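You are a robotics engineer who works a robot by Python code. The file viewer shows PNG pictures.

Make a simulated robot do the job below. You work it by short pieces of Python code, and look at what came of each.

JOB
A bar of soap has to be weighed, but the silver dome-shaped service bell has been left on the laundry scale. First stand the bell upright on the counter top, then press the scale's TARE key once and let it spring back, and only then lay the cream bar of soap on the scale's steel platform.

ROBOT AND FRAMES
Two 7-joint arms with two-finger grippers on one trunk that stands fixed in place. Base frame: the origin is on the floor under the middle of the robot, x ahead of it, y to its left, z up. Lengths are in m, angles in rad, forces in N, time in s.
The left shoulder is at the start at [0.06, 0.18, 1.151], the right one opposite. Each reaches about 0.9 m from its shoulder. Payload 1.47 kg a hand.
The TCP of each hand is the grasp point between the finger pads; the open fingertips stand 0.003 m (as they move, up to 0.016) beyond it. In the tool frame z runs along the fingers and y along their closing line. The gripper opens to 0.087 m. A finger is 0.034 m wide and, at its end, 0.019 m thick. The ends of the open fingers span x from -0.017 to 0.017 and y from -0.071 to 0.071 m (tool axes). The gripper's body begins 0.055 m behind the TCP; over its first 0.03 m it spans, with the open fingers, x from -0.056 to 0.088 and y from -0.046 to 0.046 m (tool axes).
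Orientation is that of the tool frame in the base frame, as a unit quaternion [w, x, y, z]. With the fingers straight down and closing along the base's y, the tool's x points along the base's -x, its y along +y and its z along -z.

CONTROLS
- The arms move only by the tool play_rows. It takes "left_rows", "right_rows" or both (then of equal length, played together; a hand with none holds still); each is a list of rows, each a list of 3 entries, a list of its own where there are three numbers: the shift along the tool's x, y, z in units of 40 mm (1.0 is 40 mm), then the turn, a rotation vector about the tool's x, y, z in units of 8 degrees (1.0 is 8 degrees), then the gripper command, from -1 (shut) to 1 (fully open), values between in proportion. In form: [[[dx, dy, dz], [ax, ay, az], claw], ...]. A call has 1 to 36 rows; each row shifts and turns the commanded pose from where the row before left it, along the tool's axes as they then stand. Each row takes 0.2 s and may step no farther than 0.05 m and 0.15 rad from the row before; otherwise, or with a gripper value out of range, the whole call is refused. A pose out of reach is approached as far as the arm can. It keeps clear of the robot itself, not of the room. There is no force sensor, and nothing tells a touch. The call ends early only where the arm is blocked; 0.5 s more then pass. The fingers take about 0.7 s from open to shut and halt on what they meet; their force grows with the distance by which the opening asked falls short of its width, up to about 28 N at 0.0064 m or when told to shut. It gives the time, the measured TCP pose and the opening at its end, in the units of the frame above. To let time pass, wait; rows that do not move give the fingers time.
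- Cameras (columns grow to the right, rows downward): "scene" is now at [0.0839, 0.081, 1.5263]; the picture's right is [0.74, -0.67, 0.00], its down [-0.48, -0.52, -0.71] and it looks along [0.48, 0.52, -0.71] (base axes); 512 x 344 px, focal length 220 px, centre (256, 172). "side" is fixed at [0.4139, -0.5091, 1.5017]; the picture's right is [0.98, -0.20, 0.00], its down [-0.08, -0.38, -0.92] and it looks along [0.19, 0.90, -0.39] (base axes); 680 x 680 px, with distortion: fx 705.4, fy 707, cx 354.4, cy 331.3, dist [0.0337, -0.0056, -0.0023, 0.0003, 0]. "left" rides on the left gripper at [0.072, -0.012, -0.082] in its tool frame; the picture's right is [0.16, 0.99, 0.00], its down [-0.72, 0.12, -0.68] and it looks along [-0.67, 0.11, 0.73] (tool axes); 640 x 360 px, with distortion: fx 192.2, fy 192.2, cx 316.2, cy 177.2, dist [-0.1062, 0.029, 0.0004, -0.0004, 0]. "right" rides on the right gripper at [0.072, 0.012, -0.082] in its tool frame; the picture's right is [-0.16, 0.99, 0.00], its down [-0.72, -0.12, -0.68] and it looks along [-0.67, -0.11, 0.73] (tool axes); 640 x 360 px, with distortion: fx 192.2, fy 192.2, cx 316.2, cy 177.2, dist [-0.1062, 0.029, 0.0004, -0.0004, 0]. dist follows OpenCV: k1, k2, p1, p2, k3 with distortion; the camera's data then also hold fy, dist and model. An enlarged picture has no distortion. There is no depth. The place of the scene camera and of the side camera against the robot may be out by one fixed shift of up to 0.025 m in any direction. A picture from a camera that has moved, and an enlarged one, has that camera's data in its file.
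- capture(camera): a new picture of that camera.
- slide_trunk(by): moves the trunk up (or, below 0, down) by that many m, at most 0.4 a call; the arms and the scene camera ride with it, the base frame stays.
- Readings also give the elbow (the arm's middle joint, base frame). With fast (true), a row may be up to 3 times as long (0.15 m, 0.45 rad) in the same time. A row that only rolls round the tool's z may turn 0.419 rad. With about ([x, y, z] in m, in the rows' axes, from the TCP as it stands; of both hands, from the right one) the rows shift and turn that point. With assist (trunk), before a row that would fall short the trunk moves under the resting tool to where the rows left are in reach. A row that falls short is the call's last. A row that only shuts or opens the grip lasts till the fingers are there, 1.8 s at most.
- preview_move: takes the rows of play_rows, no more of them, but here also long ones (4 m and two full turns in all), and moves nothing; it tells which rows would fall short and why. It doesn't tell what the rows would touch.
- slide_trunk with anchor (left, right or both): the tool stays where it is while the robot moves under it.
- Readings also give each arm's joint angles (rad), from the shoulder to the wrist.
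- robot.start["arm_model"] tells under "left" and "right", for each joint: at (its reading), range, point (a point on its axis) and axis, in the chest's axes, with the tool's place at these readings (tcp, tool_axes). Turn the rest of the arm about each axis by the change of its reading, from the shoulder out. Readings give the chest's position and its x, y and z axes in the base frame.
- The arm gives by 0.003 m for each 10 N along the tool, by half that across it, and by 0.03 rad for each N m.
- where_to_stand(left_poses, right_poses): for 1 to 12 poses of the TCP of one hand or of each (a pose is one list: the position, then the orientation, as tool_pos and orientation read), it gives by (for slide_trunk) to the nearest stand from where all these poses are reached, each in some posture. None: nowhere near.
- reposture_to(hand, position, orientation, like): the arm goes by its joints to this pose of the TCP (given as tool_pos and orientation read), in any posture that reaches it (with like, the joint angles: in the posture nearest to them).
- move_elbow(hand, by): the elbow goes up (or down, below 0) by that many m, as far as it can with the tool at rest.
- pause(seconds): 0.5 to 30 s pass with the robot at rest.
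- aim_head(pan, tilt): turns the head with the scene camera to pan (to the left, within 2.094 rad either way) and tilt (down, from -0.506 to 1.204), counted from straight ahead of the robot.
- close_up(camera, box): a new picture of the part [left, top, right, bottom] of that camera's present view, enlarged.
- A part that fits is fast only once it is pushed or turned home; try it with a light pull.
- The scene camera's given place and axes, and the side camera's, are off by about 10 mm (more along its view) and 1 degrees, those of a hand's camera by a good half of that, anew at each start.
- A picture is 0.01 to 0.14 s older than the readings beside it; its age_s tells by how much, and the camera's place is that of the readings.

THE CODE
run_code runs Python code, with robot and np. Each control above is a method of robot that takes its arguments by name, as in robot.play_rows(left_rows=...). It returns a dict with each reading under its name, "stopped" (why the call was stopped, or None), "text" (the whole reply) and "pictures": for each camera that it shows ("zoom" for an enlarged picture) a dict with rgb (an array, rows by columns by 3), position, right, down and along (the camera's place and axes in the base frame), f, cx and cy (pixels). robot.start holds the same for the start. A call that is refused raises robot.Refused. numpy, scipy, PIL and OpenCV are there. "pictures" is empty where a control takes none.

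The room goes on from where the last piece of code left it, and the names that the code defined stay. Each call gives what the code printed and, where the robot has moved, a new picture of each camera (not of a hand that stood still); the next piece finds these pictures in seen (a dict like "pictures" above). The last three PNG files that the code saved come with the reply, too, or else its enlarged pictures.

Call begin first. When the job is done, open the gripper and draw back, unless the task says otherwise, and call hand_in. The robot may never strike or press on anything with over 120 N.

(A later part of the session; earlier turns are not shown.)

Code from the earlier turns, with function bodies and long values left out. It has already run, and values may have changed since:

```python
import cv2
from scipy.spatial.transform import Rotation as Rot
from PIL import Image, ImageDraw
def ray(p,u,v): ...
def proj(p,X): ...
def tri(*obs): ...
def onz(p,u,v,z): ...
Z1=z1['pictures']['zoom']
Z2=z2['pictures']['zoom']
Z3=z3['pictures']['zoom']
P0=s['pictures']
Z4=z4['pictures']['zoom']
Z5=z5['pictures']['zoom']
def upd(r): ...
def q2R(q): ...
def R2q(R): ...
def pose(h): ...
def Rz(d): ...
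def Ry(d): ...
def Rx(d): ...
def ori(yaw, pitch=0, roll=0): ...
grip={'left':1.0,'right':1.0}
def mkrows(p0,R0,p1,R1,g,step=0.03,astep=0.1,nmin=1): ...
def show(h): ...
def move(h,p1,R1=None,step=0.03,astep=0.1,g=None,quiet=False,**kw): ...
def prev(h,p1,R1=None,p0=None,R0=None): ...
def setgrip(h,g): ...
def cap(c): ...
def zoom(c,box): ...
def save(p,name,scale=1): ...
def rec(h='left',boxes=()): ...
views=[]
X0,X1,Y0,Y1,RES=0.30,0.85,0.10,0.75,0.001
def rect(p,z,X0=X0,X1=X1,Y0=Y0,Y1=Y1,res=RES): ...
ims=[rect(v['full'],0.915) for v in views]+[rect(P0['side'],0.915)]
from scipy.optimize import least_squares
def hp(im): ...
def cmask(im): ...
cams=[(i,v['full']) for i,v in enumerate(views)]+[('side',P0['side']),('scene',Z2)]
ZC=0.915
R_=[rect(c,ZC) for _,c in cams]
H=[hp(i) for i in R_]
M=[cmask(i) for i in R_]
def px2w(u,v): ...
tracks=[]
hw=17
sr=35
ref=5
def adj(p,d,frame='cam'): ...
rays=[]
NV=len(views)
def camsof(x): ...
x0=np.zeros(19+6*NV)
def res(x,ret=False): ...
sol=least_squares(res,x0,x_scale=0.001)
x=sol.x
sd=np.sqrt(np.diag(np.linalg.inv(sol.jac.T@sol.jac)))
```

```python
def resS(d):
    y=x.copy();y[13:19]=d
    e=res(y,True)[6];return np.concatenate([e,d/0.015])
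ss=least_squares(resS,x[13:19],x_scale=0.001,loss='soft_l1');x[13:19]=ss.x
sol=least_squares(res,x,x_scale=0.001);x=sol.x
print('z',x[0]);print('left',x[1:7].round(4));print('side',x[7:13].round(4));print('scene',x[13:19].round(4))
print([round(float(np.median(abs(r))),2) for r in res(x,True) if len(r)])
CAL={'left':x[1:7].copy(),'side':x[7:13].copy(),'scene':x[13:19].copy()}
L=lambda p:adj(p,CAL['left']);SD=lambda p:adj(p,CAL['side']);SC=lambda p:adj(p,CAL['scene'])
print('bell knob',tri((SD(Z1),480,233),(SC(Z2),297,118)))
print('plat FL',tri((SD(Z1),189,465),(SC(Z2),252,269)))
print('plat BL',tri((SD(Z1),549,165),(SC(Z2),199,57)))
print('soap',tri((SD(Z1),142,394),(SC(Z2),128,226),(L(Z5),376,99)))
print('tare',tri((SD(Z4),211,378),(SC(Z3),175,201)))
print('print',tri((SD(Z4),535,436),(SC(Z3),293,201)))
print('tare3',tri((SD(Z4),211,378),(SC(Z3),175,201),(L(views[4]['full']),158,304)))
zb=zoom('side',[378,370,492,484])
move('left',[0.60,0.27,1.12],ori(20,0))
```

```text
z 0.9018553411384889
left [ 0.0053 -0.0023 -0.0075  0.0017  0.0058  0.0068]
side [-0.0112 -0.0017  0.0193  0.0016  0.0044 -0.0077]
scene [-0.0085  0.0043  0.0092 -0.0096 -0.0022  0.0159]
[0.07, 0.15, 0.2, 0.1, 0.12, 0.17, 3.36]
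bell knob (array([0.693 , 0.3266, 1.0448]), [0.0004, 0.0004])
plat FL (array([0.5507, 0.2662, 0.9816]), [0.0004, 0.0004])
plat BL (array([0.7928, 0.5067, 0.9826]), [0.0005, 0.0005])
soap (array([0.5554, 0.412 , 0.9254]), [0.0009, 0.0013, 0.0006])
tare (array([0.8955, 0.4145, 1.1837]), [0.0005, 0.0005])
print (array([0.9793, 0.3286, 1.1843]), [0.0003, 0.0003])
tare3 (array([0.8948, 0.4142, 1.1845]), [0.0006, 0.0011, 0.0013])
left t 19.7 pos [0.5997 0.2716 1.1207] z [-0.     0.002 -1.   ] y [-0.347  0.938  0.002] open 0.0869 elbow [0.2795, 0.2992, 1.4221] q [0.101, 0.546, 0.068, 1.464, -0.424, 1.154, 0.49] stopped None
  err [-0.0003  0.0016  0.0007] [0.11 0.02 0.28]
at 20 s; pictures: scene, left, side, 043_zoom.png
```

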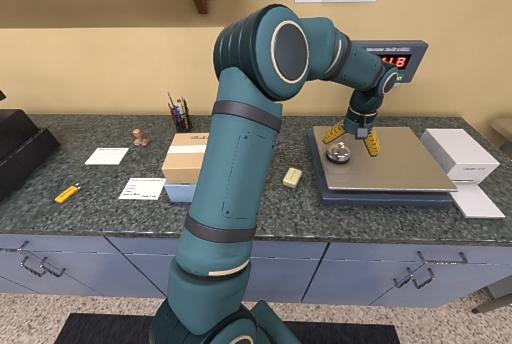

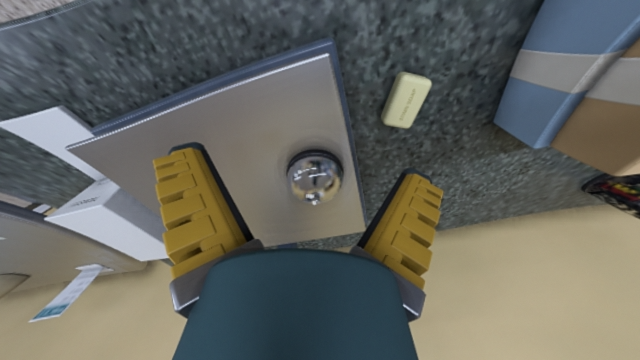

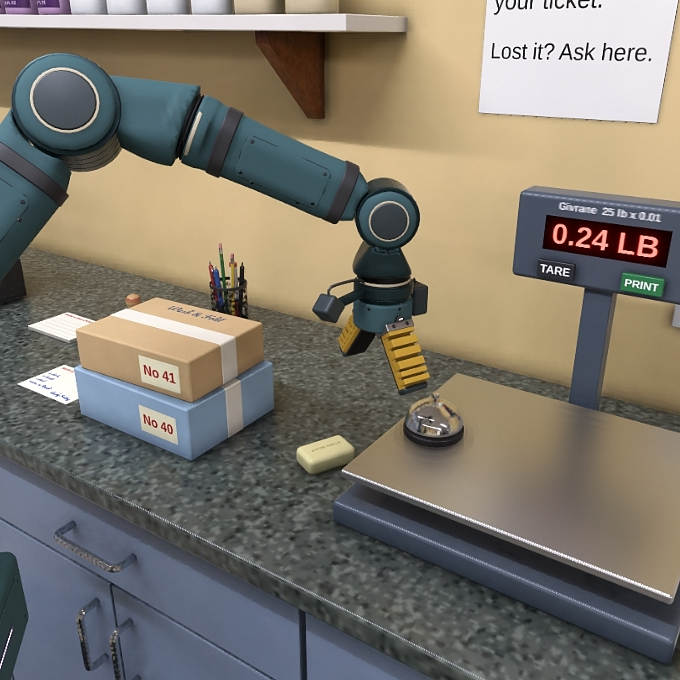

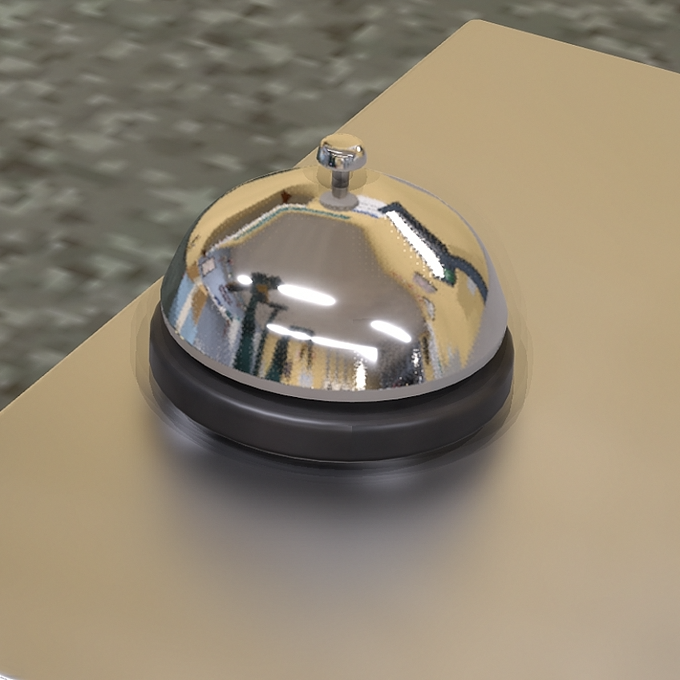

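```python
zl=zoom('left',[260,140,370,215]); zs=zoom('scene',[310,130,370,175])
ZB=SD(zb)
bx,by=0.693,0.3266
def prof(p,u,v,c=(bx,by)):
    # height and side distance where the ray passes the vertical axis
    o,d=ray(p,u,v);t=((np.array(c)-o[:2])@d[:2])/(d[:2]@d[:2]);P=o+t*d
    return round(P[2],4),round(float(np.cross(d[:2]/np.linalg.norm(d[:2]),P[:2]-np.array(c))),4)
for n,(u,v) in dict(knobL=(317,157),knobR=(368,159),knobtop=(343,142),stemL=(331,180),stemR=(349,181),collar=(339,200),domeL=(161,300),domeR=(508,322),baseL=(150,340),baseR=(514,360)).items(): print(n,prof(ZB,u,v))
def circ(c,r,n=72):
    a=np.linspace(0,2*np.pi,n);return np.stack([c[0]+r*np.cos(a),c[1]+r*np.sin(a),np.full(n,c[2])],1)
def overlay(p,curves,name,scale=1):
    im=Image.fromarray(np.asarray(p['rgb'],np.uint8)).resize((int(p['rgb'].shape[1]*scale),int(p['rgb'].shape[0]*scale)),Image.LANCZOS);d=ImageDraw.Draw(im)
    for i,c in enumerate(curves):
        q=(proj(p,c)+0.5)*scale
        col=['red','lime','cyan','magenta','yellow'][i%5]
        if len(q)==1:
            u,v=q[0];d.line([u-6,v,u+6,v],fill=col);d.line([u,v-6,u,v+6],fill=col)
        else:d.line([tuple(a) for a in q],fill=col)
    im.save(name);return im
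cur=[circ((bx,by,0.982),0.0415),circ((bx,by,0.993),0.0415),circ((bx,by,0.999),0.040),circ((bx,by,1.045),0.006)]
overlay(ZB,cur,'a.png');overlay(L(zl),cur,'b.png',1.5);overlay(SC(zs),cur,'c.png',1.5)
```

```text
knobL (np.float64(1.0433), 0.0054)
knobR (np.float64(1.0437), -0.0062)
knobtop (np.float64(1.0476), -0.0003)
stemL (np.float64(1.0376), 0.0019)
stemR (np.float64(1.0377), -0.0022)
collar (np.float64(1.0326), -0.0002)
domeL (np.float64(1.004), 0.0397)
domeR (np.float64(1.005), -0.0406)
baseL (np.float64(0.9932), 0.0418)
baseR (np.float64(0.9952), -0.0426)
at 20 s; pictures: a.png, b.png, c.png
```

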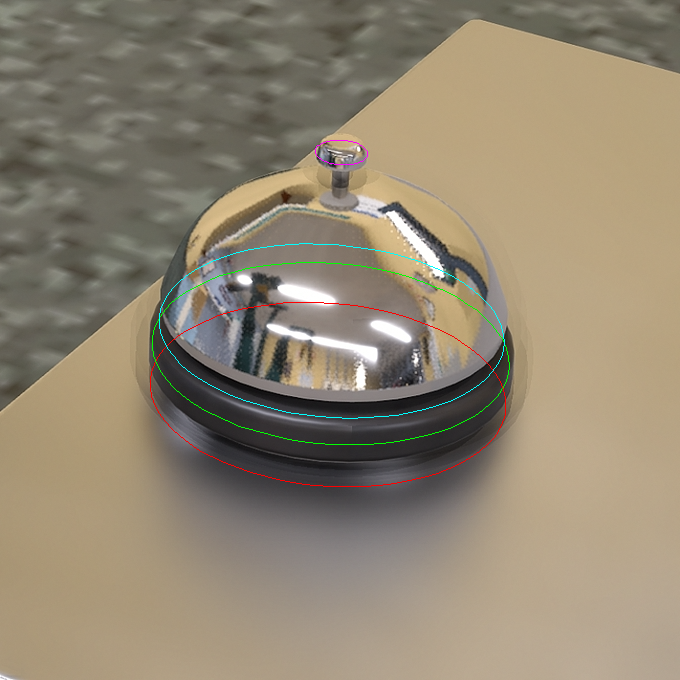

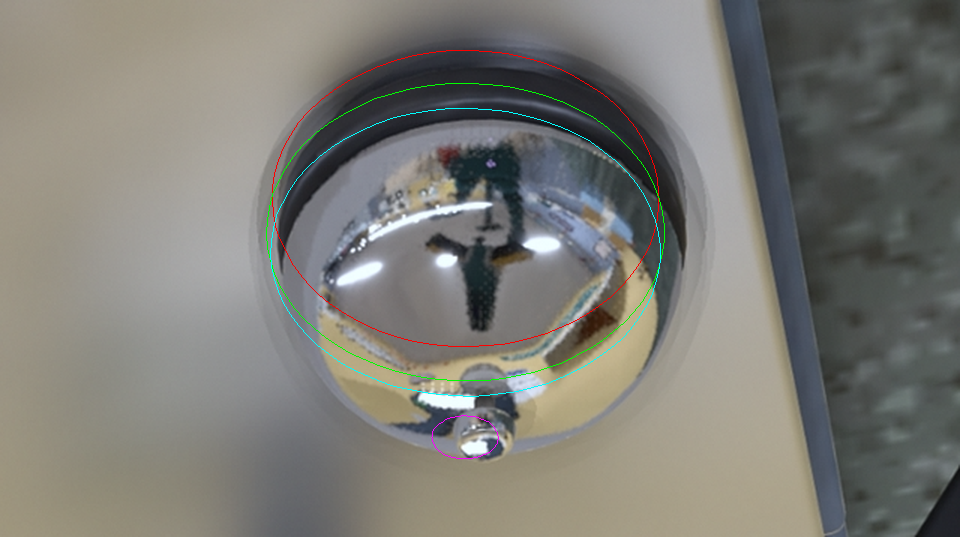

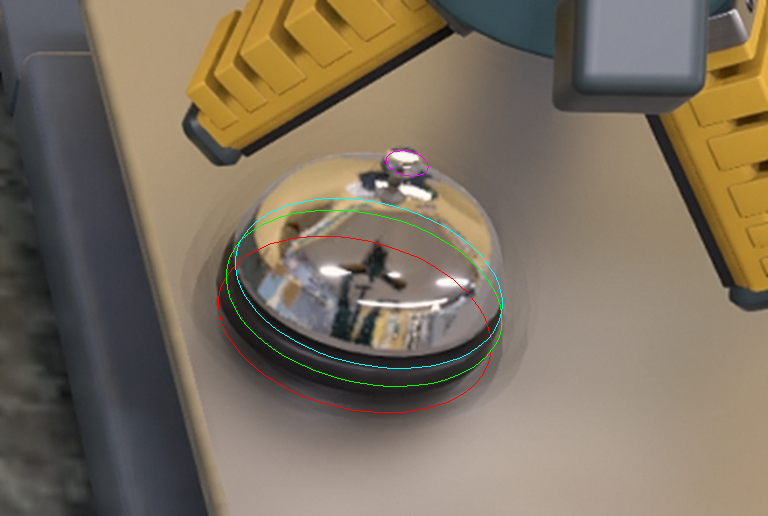

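```python
move('left',[0.66,0.31,1.11],ori(20,0))
setgrip('left',-1); upd(robot.pause(seconds=0.5)); show('left')
p,R=pose('left')
def zaround(c,X,half):
    pc=cap(c);u,v=proj({'left':L,'side':SD,'scene':SC}[c](pc),X)[0]
    h,w=pc['rgb'].shape[:2];hx=half*(w/h if c!='side' else 1)
    u=np.clip(u,hx,w-hx);v=np.clip(v,half,h-half)
    return {'left':L,'side':SD,'scene':SC}[c](zoom(c,[u-hx,v-half,u+hx,v+half]))
def toolpts(p,R,pts):return [np.atleast_2d(p+np.array(q)@R.T) for q in pts]
tip=[[[-0.017,0,0.016],[0.017,0,0.016]],[0,0,0],[[0,-0.019,0.016],[0,0.019,0.016]]]
A=zaround('side',p,57);Bc=zaround('left',p,60);C=zaround('scene',p,29)
for im,n in((A,'a.png'),(Bc,'b.png'),(C,'c.png')):overlay(im,toolpts(p,R,tip),n,1 if n=='a.png' else 1.5)
```

```text
left t 20.8 pos [0.6585 0.3102 1.106 ] z [-0.006 -0.001 -1.   ] y [-0.337  0.941  0.001] open 0.0869 elbow [0.3273, 0.3021, 1.367] q [0.152, 0.733, 0.063, 1.133, -0.408, 1.269, 0.36] stopped None
  err [-0.0015  0.0002 -0.004 ] [-0.06  0.34 -0.3 ]
left t 21.9 pos [0.6586 0.3101 1.106 ] z [-0.006 -0.001 -1.   ] y [-0.337  0.941  0.001] open 0.0 elbow [0.3273, 0.3021, 1.367] q [0.152, 0.733, 0.061, 1.134, -0.408, 1.267, 0.361] stopped None
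left t 22.4 pos [0.6585 0.3101 1.106 ] z [-0.006 -0.001 -1.   ] y [-0.337  0.941  0.001] open 0.0 elbow [0.3273, 0.3021, 1.367] q [0.152, 0.733, 0.061, 1.134, -0.408, 1.267, 0.361] stopped None
at 22 s; pictures: scene, left, side, a.png, b.png, c.png
```

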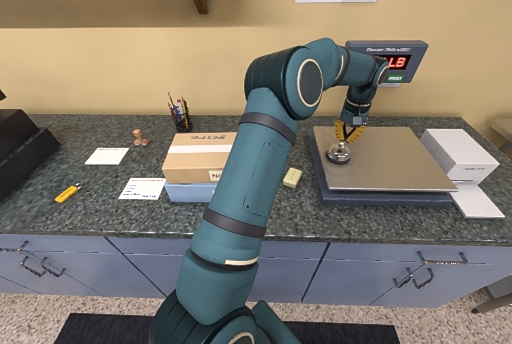

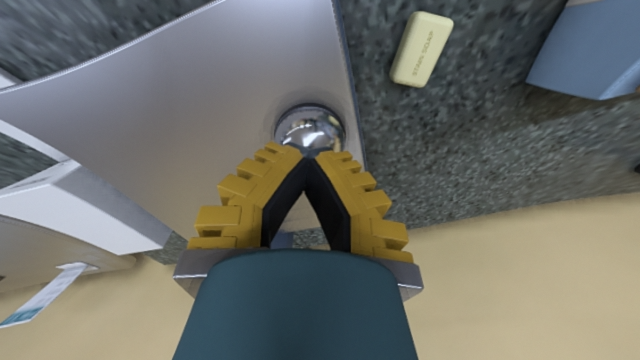

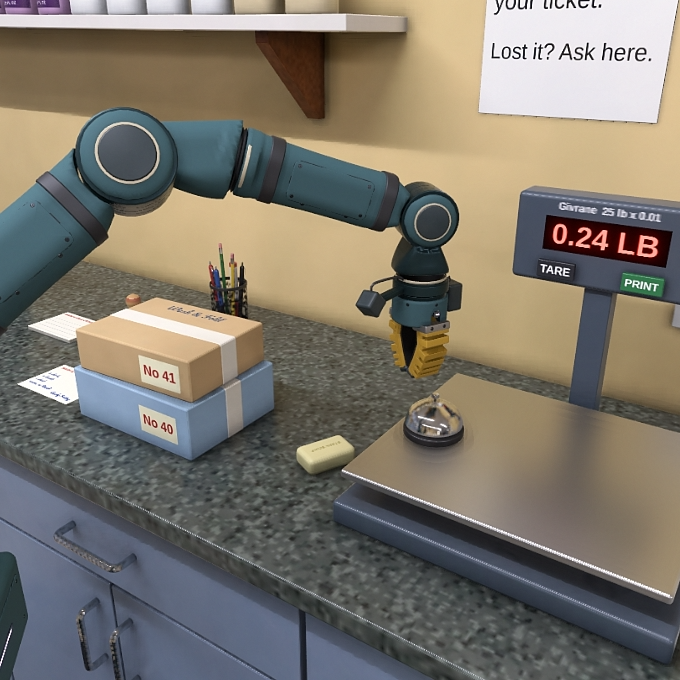

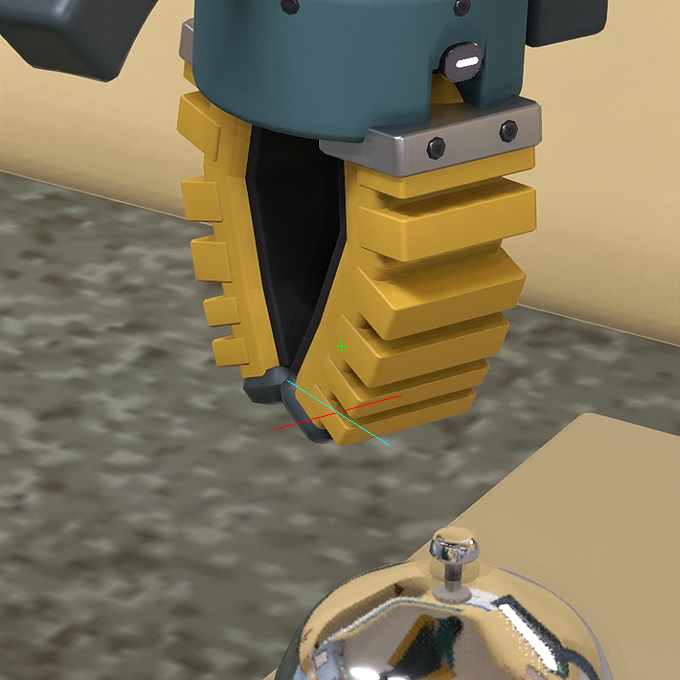

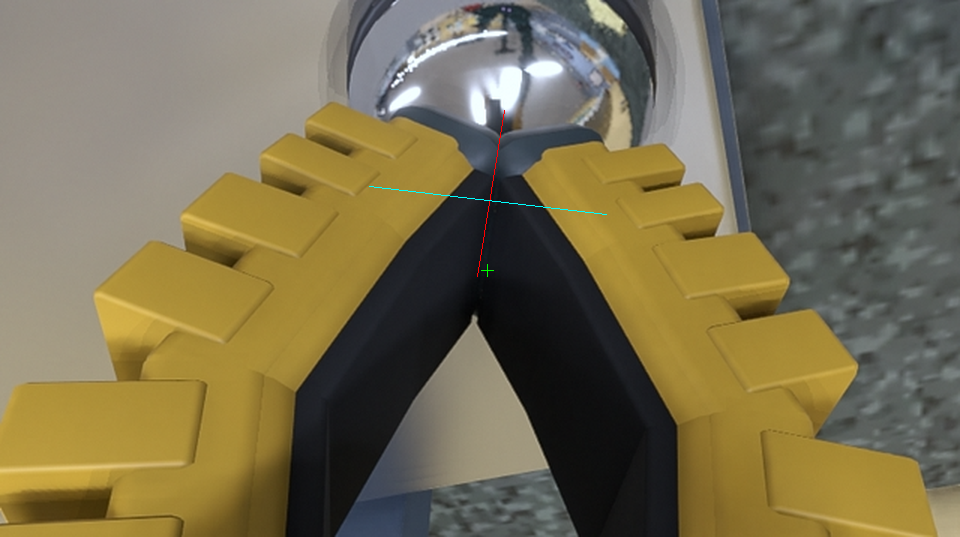

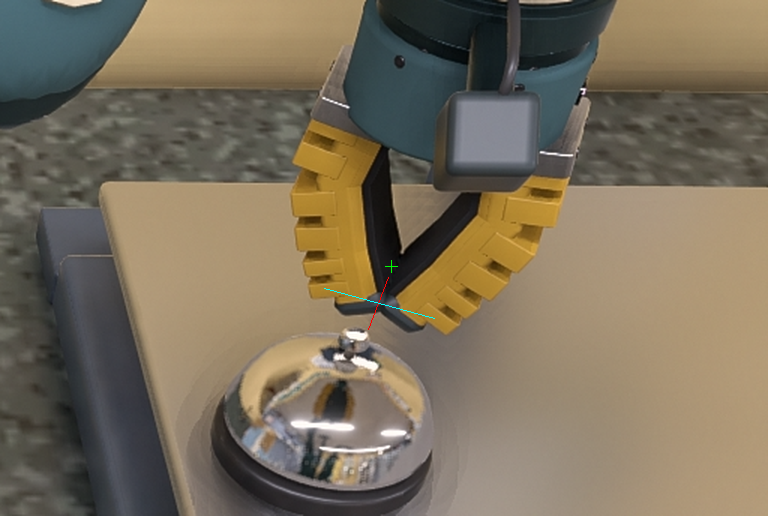

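```python
move('left',[0.693,0.3266,1.10],ori(72,0))
tiles=[]
tip=[[[0,0,0],[0,0,0.016]],[[0,-0.02,0.0],[0,0.02,0.0]],[[0,-0.02,0.016],[0,0.02,0.016]],[[0.017,-0.02,0.016],[0.017,0.02,0.016]],[[0.017,-0.02,0.006],[0.017,0.02,0.006]]]
for g in (-1,-0.72,-0.3,0.4):
    setgrip('left',g);upd(robot.pause(seconds=0.5));p,R=pose('left')
    A=zaround('side',p+np.array([0,0,0.0]),57)
    tiles.append(np.array(overlay(A,toolpts(p,R,tip),'t.png')))
Image.fromarray(np.vstack([np.hstack(tiles[:2]),np.hstack(tiles[2:])])).save('m.png')
import os;os.remove('t.png')
```

```text
left t 24.8 pos [0.6949 0.3253 1.1027] z [ 0.002 -0.003 -1.   ] y [-0.952  0.306 -0.003] open 0.0 elbow [0.3566, 0.2823, 1.3337] q [0.106, 0.871, -0.077, 0.874, -0.29, 1.349, 1.162] stopped None
  err [ 0.0019 -0.0013  0.0027] [-0.19 -0.13  0.18]
left t 25.1 pos [0.6948 0.3251 1.103 ] z [ 0.005 -0.006 -1.   ] y [-0.952  0.308 -0.006] open 0.0 elbow [0.3566, 0.2823, 1.3337] q [0.106, 0.869, -0.077, 0.876, -0.29, 1.349, 1.162] stopped None
left t 26.4 pos [0.6948 0.3252 1.1031] z [ 0.005 -0.006 -1.   ] y [-0.952  0.308 -0.006] open 0.0137 elbow [0.3566, 0.2823, 1.3337] q [0.106, 0.869, -0.077, 0.876, -0.29, 1.349, 1.161] stopped None
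left t 27.7 pos [0.6948 0.3252 1.1031] z [ 0.005 -0.006 -1.   ] y [-0.952  0.308 -0.006] open 0.0326 elbow [0.3566, 0.2823, 1.3337] q [0.106, 0.869, -0.077, 0.876, -0.29, 1.349, 1.161] stopped None
left t 29.2 pos [0.6948 0.3251 1.1031] z [ 0.005 -0.006 -1.   ] y [-0.952  0.308 -0.006] open 0.0616 elbow [0.3566, 0.2823, 1.3337] q [0.106, 0.869, -0.077, 0.876, -0.29, 1.349, 1.161] stopped None
at 30 s; pictures: scene, left, side, m.png
```

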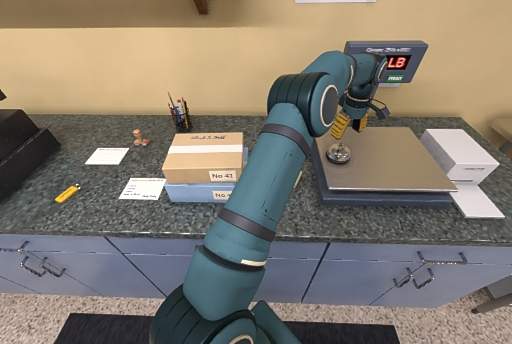

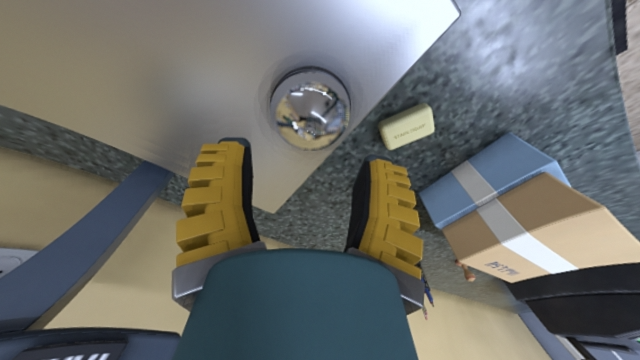

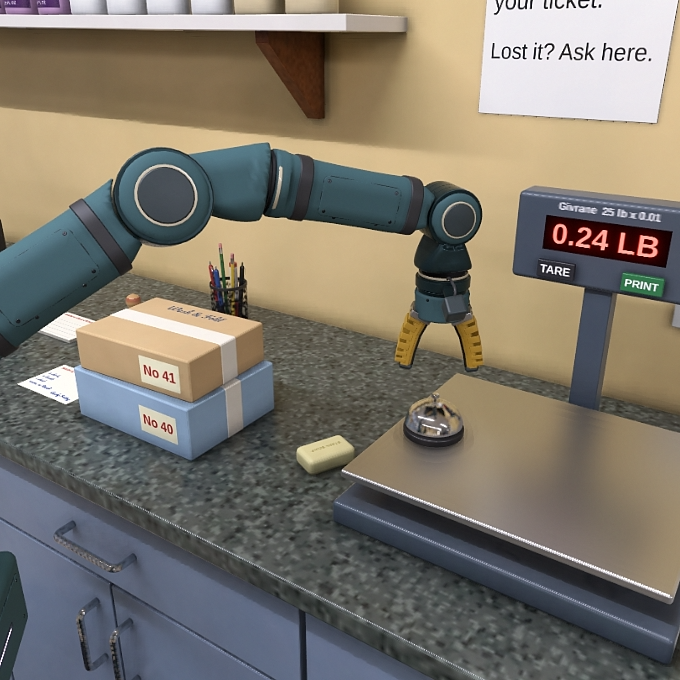

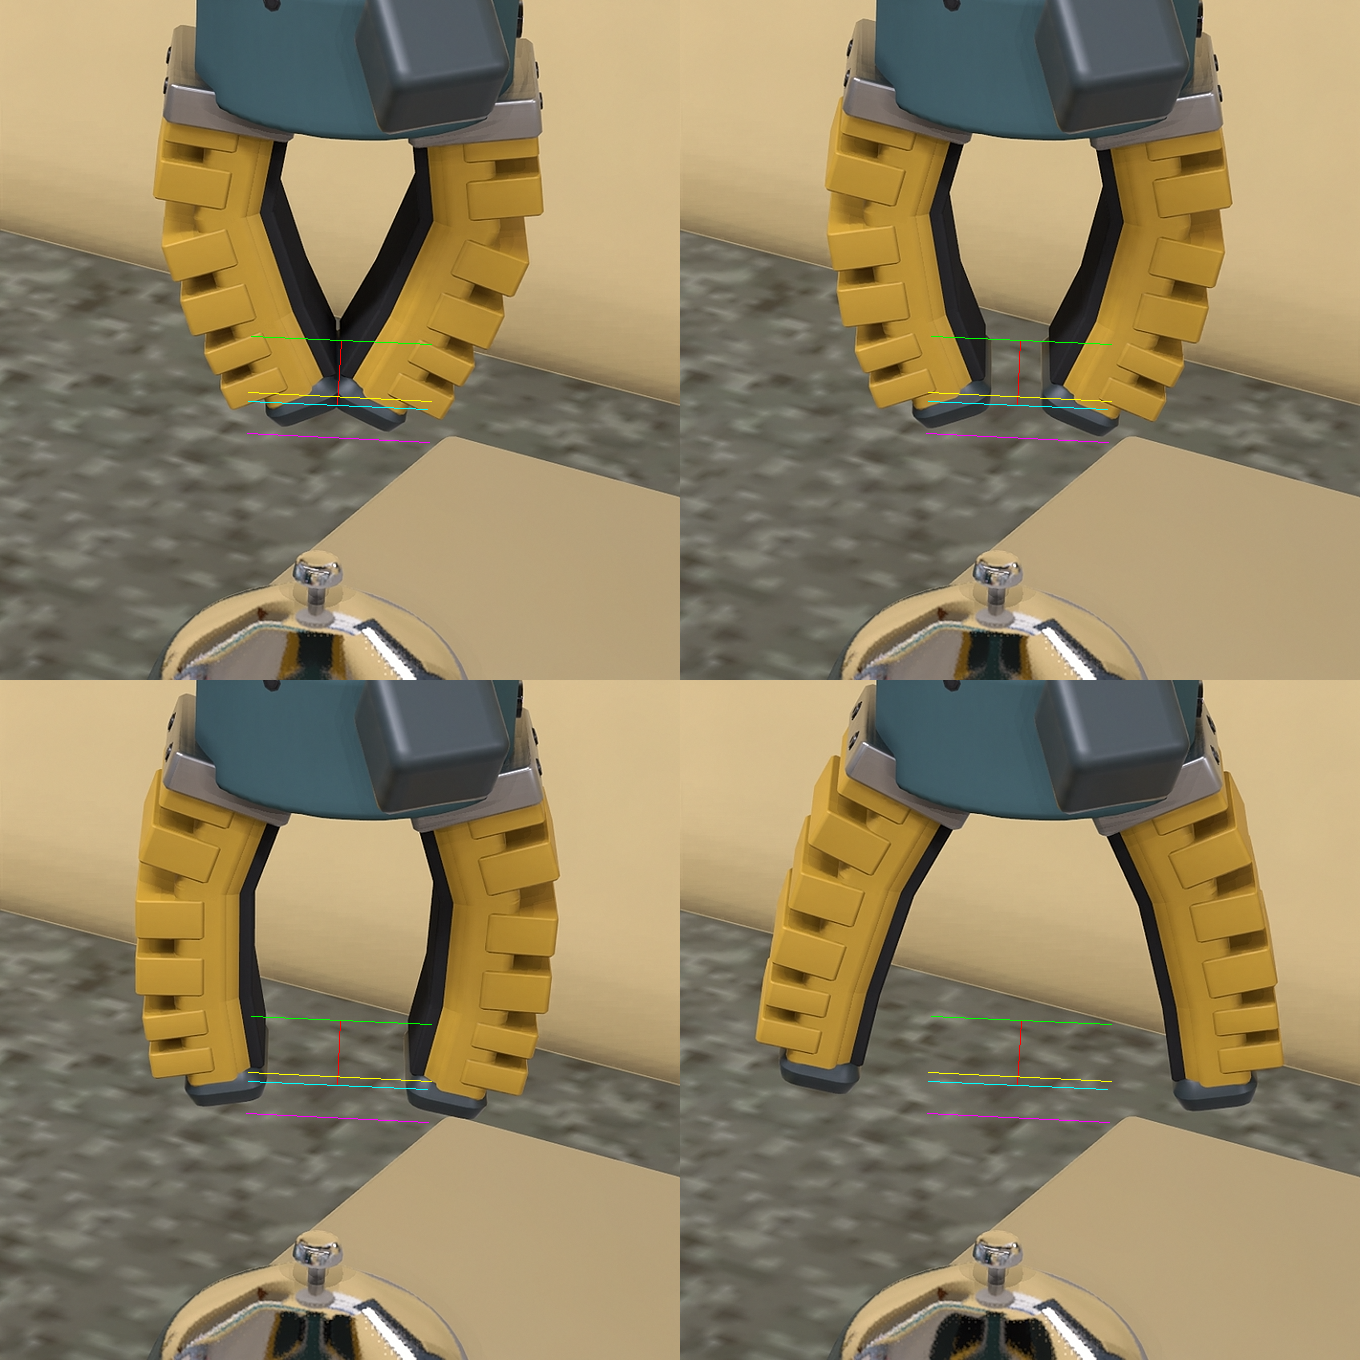

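```python
setgrip('left',-0.3)
RB=ori(72,0)
move('left',[0.693,0.3266,1.068],RB,step=0.012);upd(robot.pause(seconds=0.5));show('left')
def look3(X,hs=57,hl=50,marks=None):
    p,R=pose('left')
    m=toolpts(p,R,[[[0,0,-0.01],[0,0,0.03]],[[0,-0.02,0.009],[0,0.02,0.009]],[[-0.017,0,0.009],[0.017,0,0.009]]]) if marks is None else marks
    A=zaround('side',X,hs);Bc=zaround('left',X,hl)
    overlay(A,m,'a.png');overlay(Bc,m,'b.png',1.5)
    return A,Bc
A,Bc=look3([0.693,0.3266,1.045])
```

```text
left t 30.6 pos [0.6948 0.3251 1.1031] z [ 0.005 -0.006 -1.   ] y [-0.952  0.308 -0.006] open 0.0326 elbow [0.3566, 0.2823, 1.3337] q [0.106, 0.869, -0.077, 0.876, -0.29, 1.349, 1.161] stopped None
left t 31.6 pos [0.692  0.3263 1.0672] z [-0.002  0.003 -1.   ] y [-0.952  0.306  0.003] open 0.0326 elbow [0.3641, 0.2864, 1.3236] q [0.119, 0.89, -0.087, 0.935, -0.293, 1.271, 1.168] stopped None
  err [-0.001  -0.0003 -0.0008] [0.19 0.13 0.18]
left t 32.1 pos [0.6921 0.3261 1.0673] z [-0.002  0.003 -1.   ] y [-0.952  0.306  0.003] open 0.0326 elbow [0.3641, 0.2864, 1.3236] q [0.119, 0.89, -0.087, 0.935, -0.293, 1.271, 1.168] stopped None
at 32 s; pictures: scene, left, side, a.png, b.png
```

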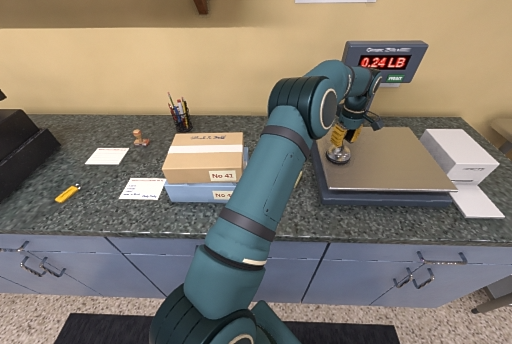

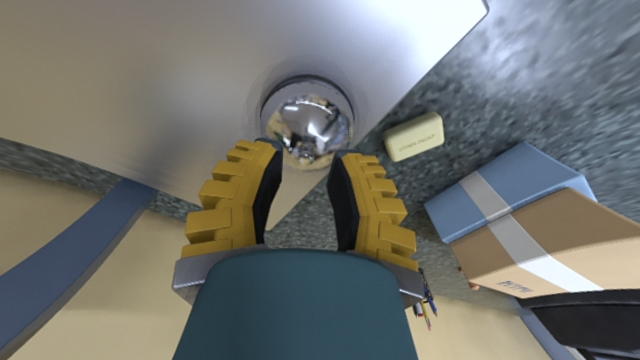

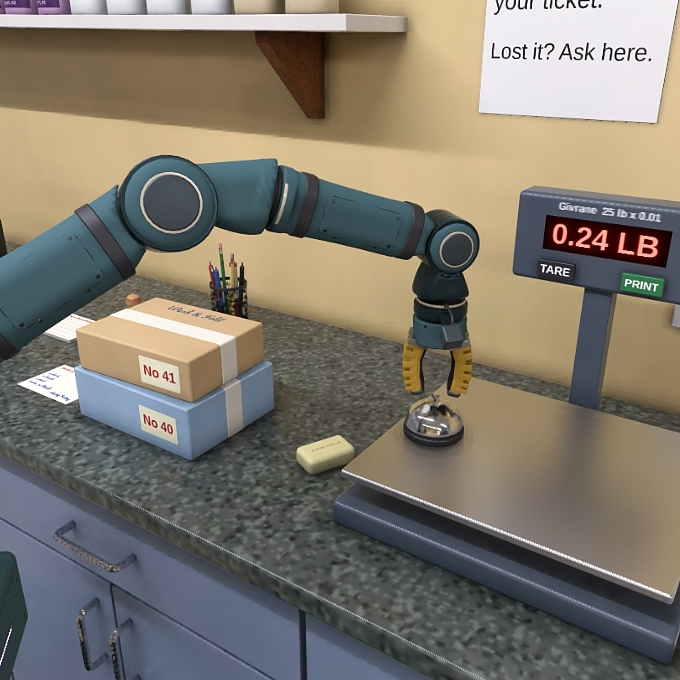

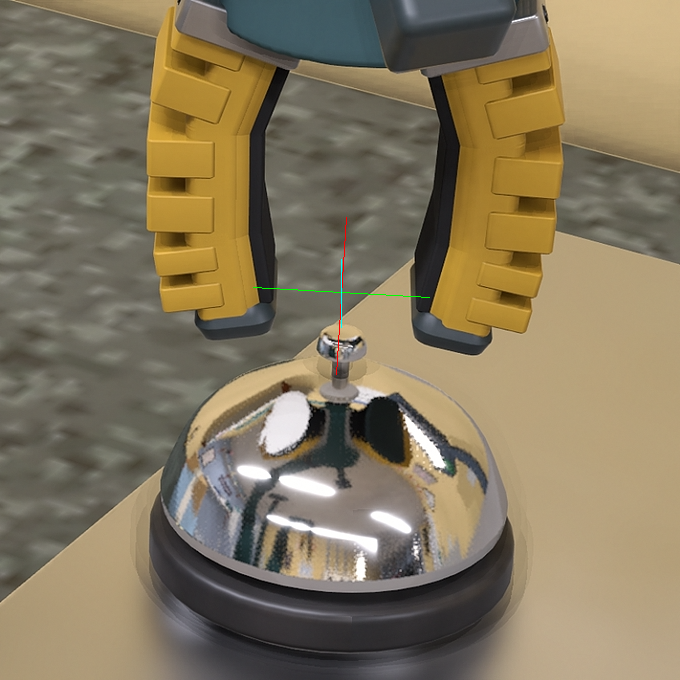

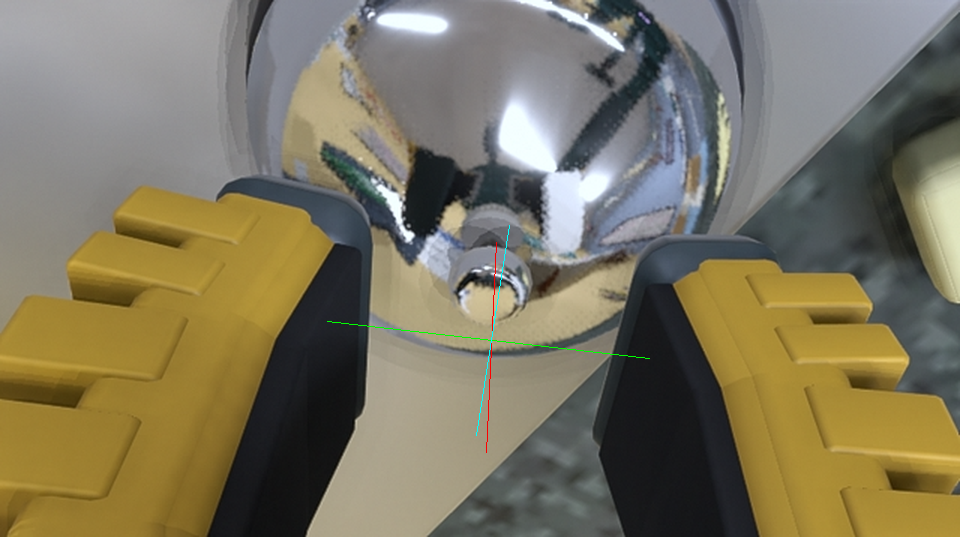

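```python
print(tri((A,342,342),(Bc,491/1.5,290/1.5)))
move('left',[0.693,0.3266,1.047],RB,step=0.005);upd(robot.pause(seconds=0.5));show('left')
A,Bc=look3([0.693,0.3266,1.04])
```

```text
(array([0.6935, 0.329 , 1.044 ]), [0.0005, 0.0005])
left t 33.3 pos [0.6937 0.3283 1.0494] z [-0.003  0.    -1.   ] y [-0.952  0.306  0.003] open 0.0326 elbow [0.3669, 0.2844, 1.3201] q [0.129, 0.909, -0.089, 0.953, -0.293, 1.232, 1.168] stopped None
  err [0.0007 0.0017 0.0024] [0.03 0.16 0.18]
left t 33.8 pos [0.6935 0.3283 1.0497] z [-0.002  0.003 -1.   ] y [-0.952  0.306  0.003] open 0.0326 elbow [0.3669, 0.2844, 1.3201] q [0.129, 0.908, -0.089, 0.955, -0.293, 1.232, 1.168] stopped None
at 34 s; pictures: scene, left, side, a.png, b.png
```

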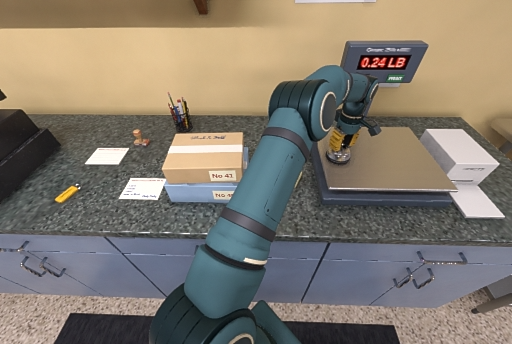

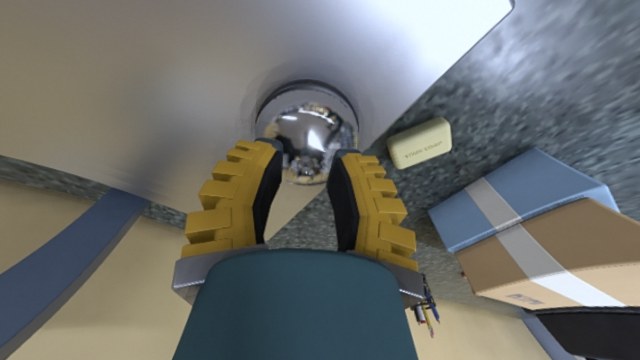

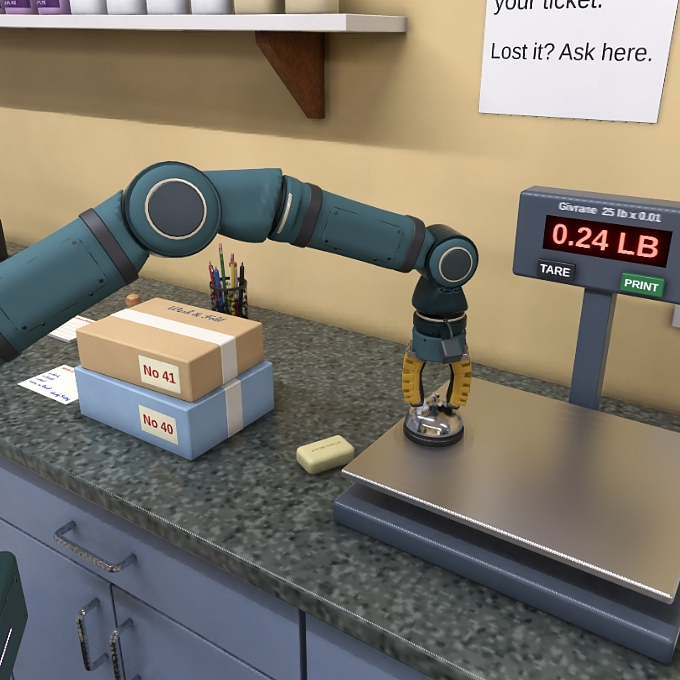

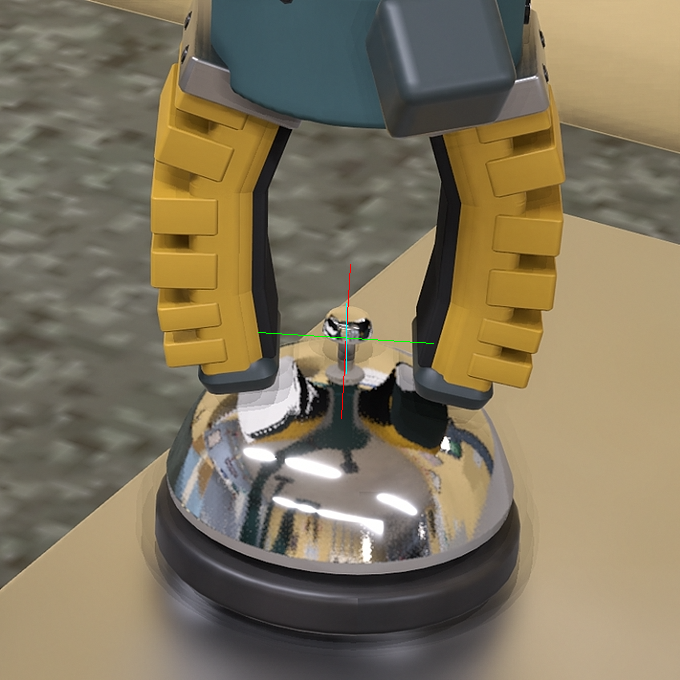

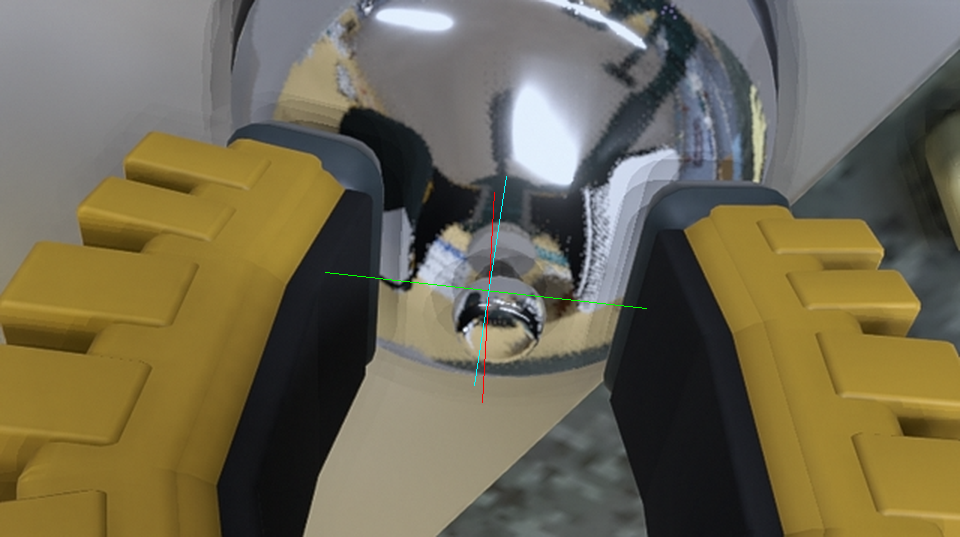

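```python
p,R=pose('left')
move('left',p+np.array([0,0,-0.003]),R,step=0.002);upd(robot.pause(seconds=0.5));show('left')
r=upd(robot.play_rows(left_rows=[[[0,0,0],[0,0,0],g] for g in (-0.45,-0.55,-0.65,-0.75,-0.85,-1,-1,-1,-1)]));grip['left']=-1
upd(robot.pause(seconds=0.5));show('left')
A,Bc=look3([0.693,0.3266,1.04],marks=[])
```

```text
left t 34.5 pos [0.6938 0.3279 1.0442] z [-0.002  0.003 -1.   ] y [-0.952  0.306  0.003] open 0.0326 elbow [0.3678, 0.2866, 1.3161] q [0.129, 0.913, -0.091, 0.956, -0.293, 1.225, 1.169] stopped None
  err [ 0.0003 -0.0004 -0.0025] [0. 0. 0.]
left t 35.0 pos [0.6937 0.3278 1.0441] z [-0.002  0.003 -1.   ] y [-0.952  0.306  0.003] open 0.0326 elbow [0.3678, 0.2866, 1.3161] q [0.129, 0.913, -0.091, 0.958, -0.293, 1.223, 1.169] stopped None
left t 38.3 pos [0.6923 0.3273 1.0468] z [ 0.004  0.008 -1.   ] y [-0.949  0.316 -0.001] open 0.0 elbow [0.3668, 0.2861, 1.3186] q [0.127, 0.908, -0.091, 0.96, -0.295, 1.22, 1.162] stopped None
at 38 s; pictures: scene, left, side, a.png, b.png
```

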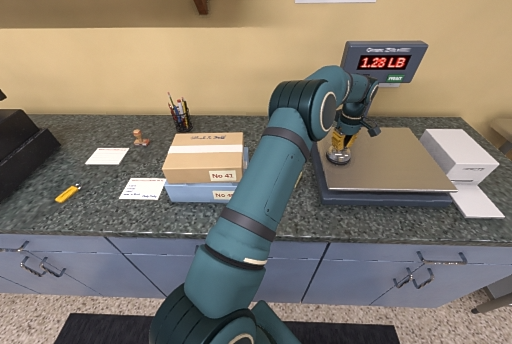

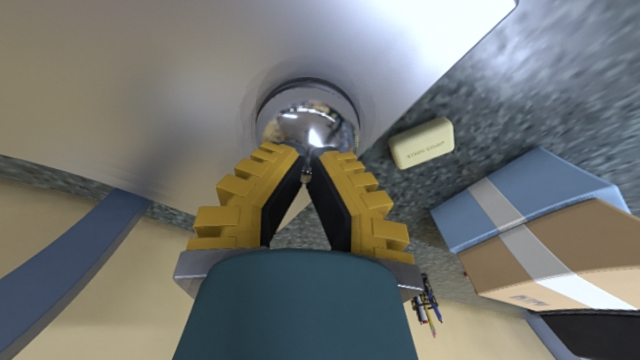

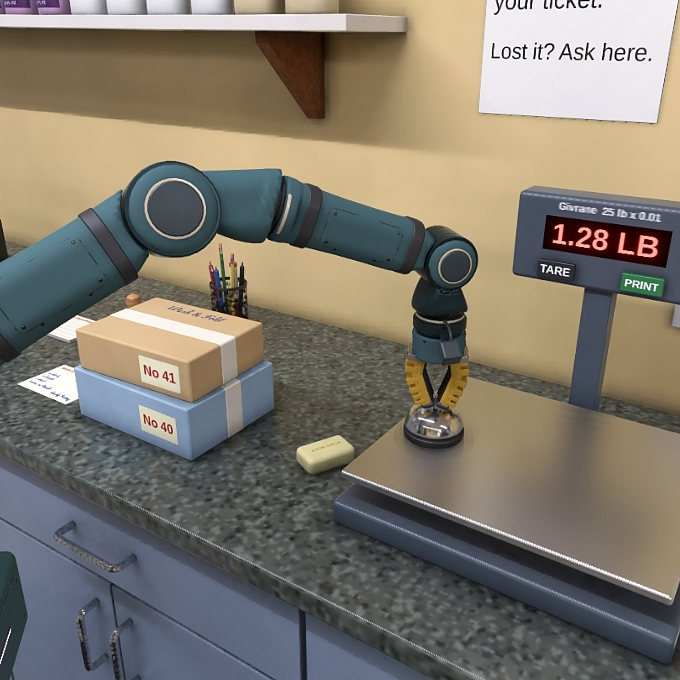

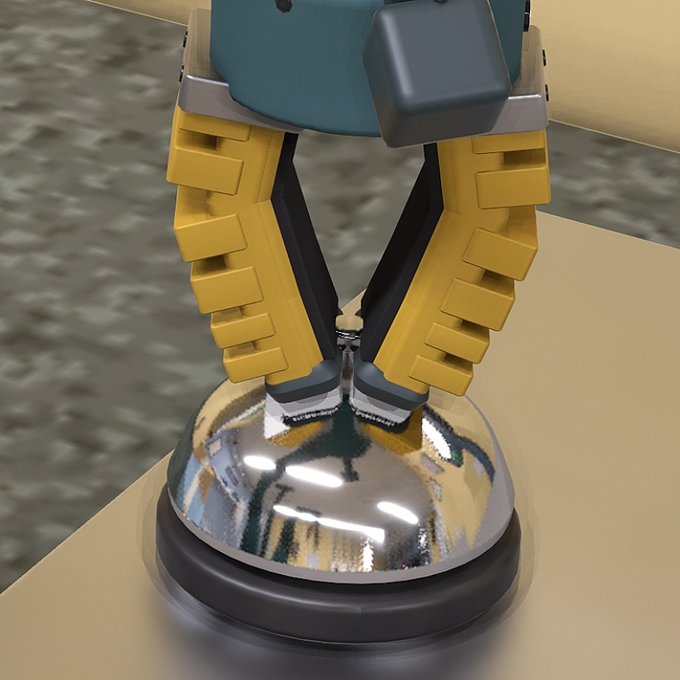

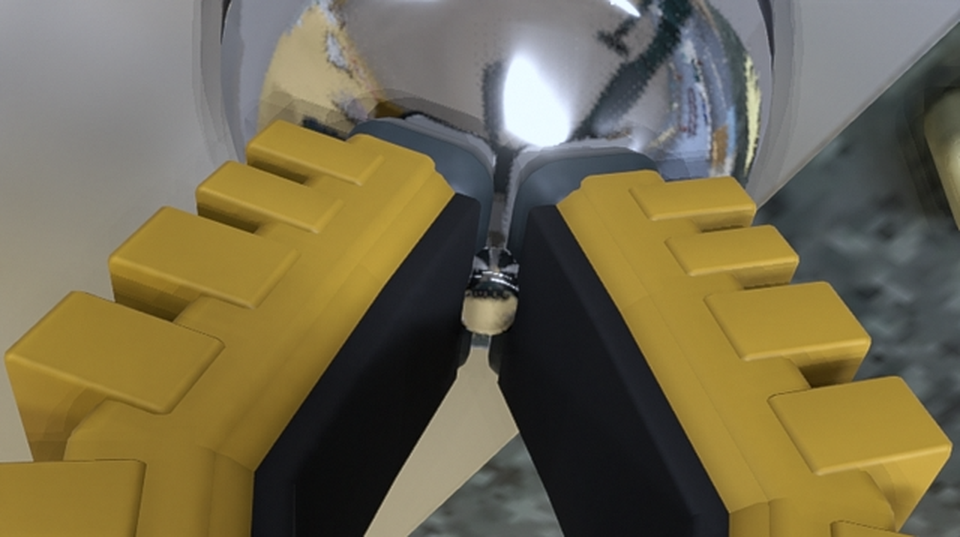

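```python
p,R=pose('left')
move('left',p+np.array([0,0,0.033]),R,step=0.005);upd(robot.pause(seconds=0.7));show('left')
A,Bc=look3([0.693,0.3266,1.05],marks=[])
```

```text
left t 40.1 pos [0.6928 0.3267 1.079 ] z [ 0.002  0.004 -1.   ] y [-0.949  0.316 -0.001] open 0.0 elbow [0.3591, 0.2848, 1.3287] q [0.112, 0.881, -0.093, 0.923, -0.29, 1.286, 1.157] stopped None
  err [ 0.0005 -0.0006 -0.0008] [-0.23  0.12 -0.  ]
left t 40.8 pos [0.6929 0.3267 1.0789] z [ 0.002  0.004 -1.   ] y [-0.949  0.316 -0.001] open 0.0 elbow [0.3591, 0.2848, 1.3287] q [0.112, 0.881, -0.093, 0.923, -0.29, 1.286, 1.157] stopped None
at 41 s; pictures: scene, left, side, a.png, b.png
```

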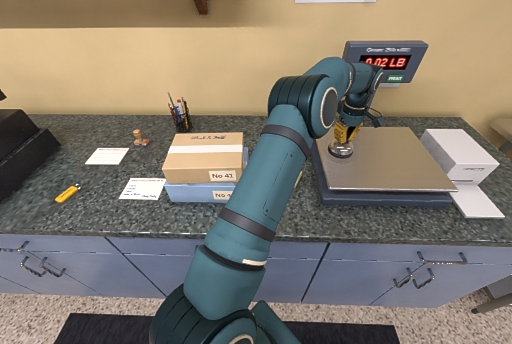

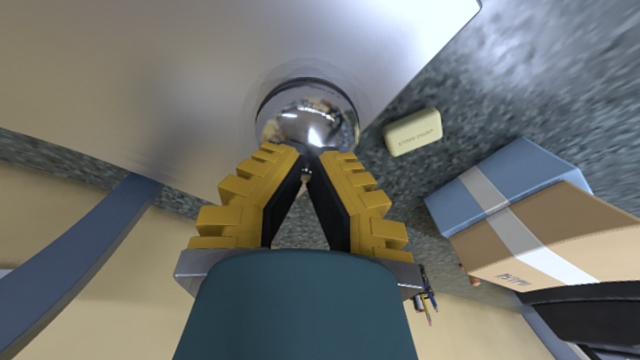

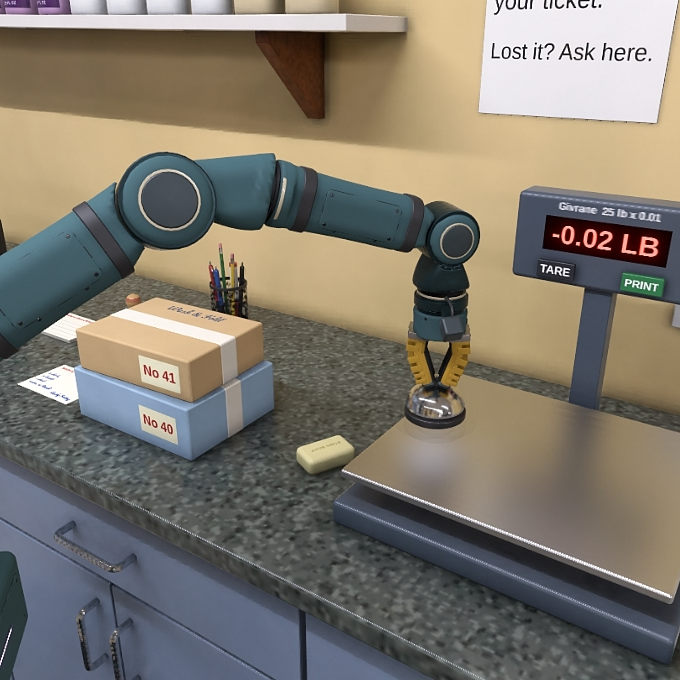

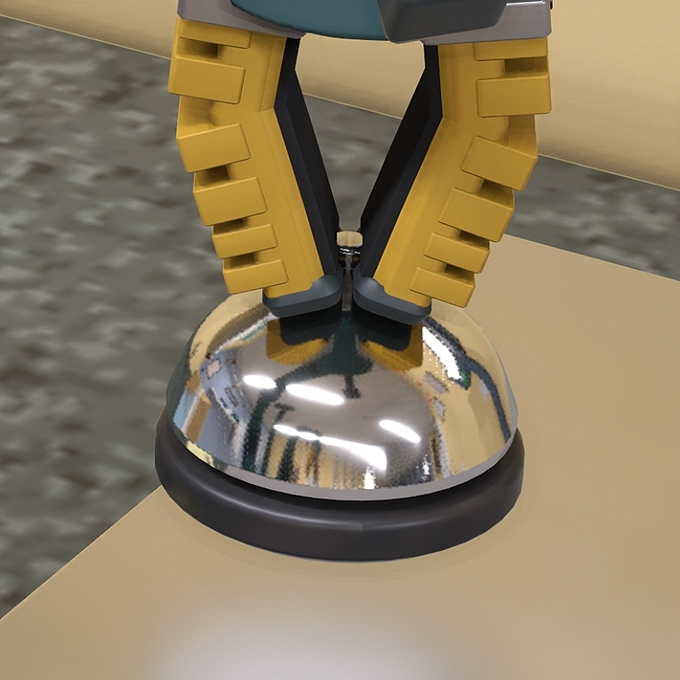

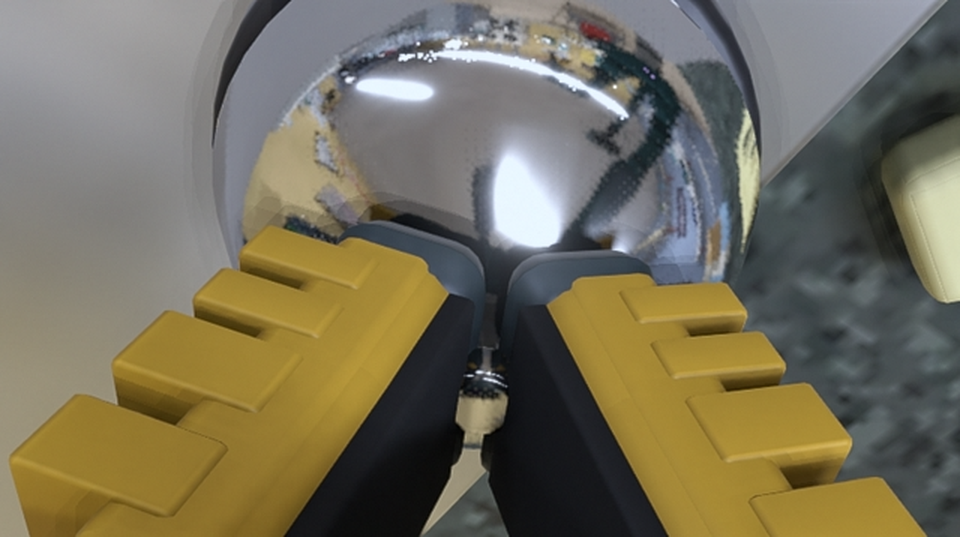

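```python
p,R=pose('left')
def edgez(pic,u,v,c,r):
    o,d=ray(pic,u,v);a=d[:2]@d[:2];w=o[:2]-np.array(c[:2]);b=2*w@d[:2];cc=w@w-r*r
    t=(-b-np.sqrt(b*b-4*a*cc))/(2*a);return (o+t*d)[2]
zb0=edgez(ZB,332,461,(0.6935,0.328),0.0415);zb1=edgez(A,335,559,(0.6935,0.328),0.0415)
print('bottom at rest',zb0,'lifted',zb1,'below TCP',p[2]-zb1)
PB=np.array([0.62,0.535])
prev('left',[*PB,0.96],RB)
move('left',[*PB,1.08],RB,step=0.015)
move('left',[*PB,0.985],RB,step=0.012);upd(robot.pause(seconds=0.7));show('left')
A,Bc=look3([*PB,0.945],hl=90,marks=[circ((*PB,0.902),0.0415)])
```

```text
bottom at rest 0.9875910706524869 lifted 1.016219444398705 below TCP 0.06268055560129504
every row is in reach
left t 44.2 pos [0.6203 0.5359 1.0772] z [-0.002 -0.001 -1.   ] y [-0.951  0.309  0.001] open 0.0 elbow [0.3264, 0.3762, 1.3095] q [0.443, 0.84, -0.105, 0.792, -0.23, 1.349, 0.785] stopped None
  err [ 0.0003  0.0009 -0.0028] [-0.07  0.09  0.02]
left t 46.2 pos [0.6207 0.5337 0.9877] z [-0.003  0.    -1.   ] y [-0.951  0.309  0.003] open 0.0 elbow [0.3319, 0.3851, 1.2801] q [0.497, 0.92, -0.066, 0.892, -0.269, 1.168, 0.813] stopped None
  err [ 0.0007 -0.0013  0.0027] [0.03 0.16 0.02]
left t 46.9 pos [0.6206 0.5338 0.9876] z [-0.003  0.    -1.   ] y [-0.951  0.309  0.003] open 0.0 elbow [0.3319, 0.3851, 1.2801] q [0.497, 0.92, -0.066, 0.892, -0.269, 1.166, 0.813] stopped None
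at 47 s; pictures: scene, left, side, a.png, b.png
```

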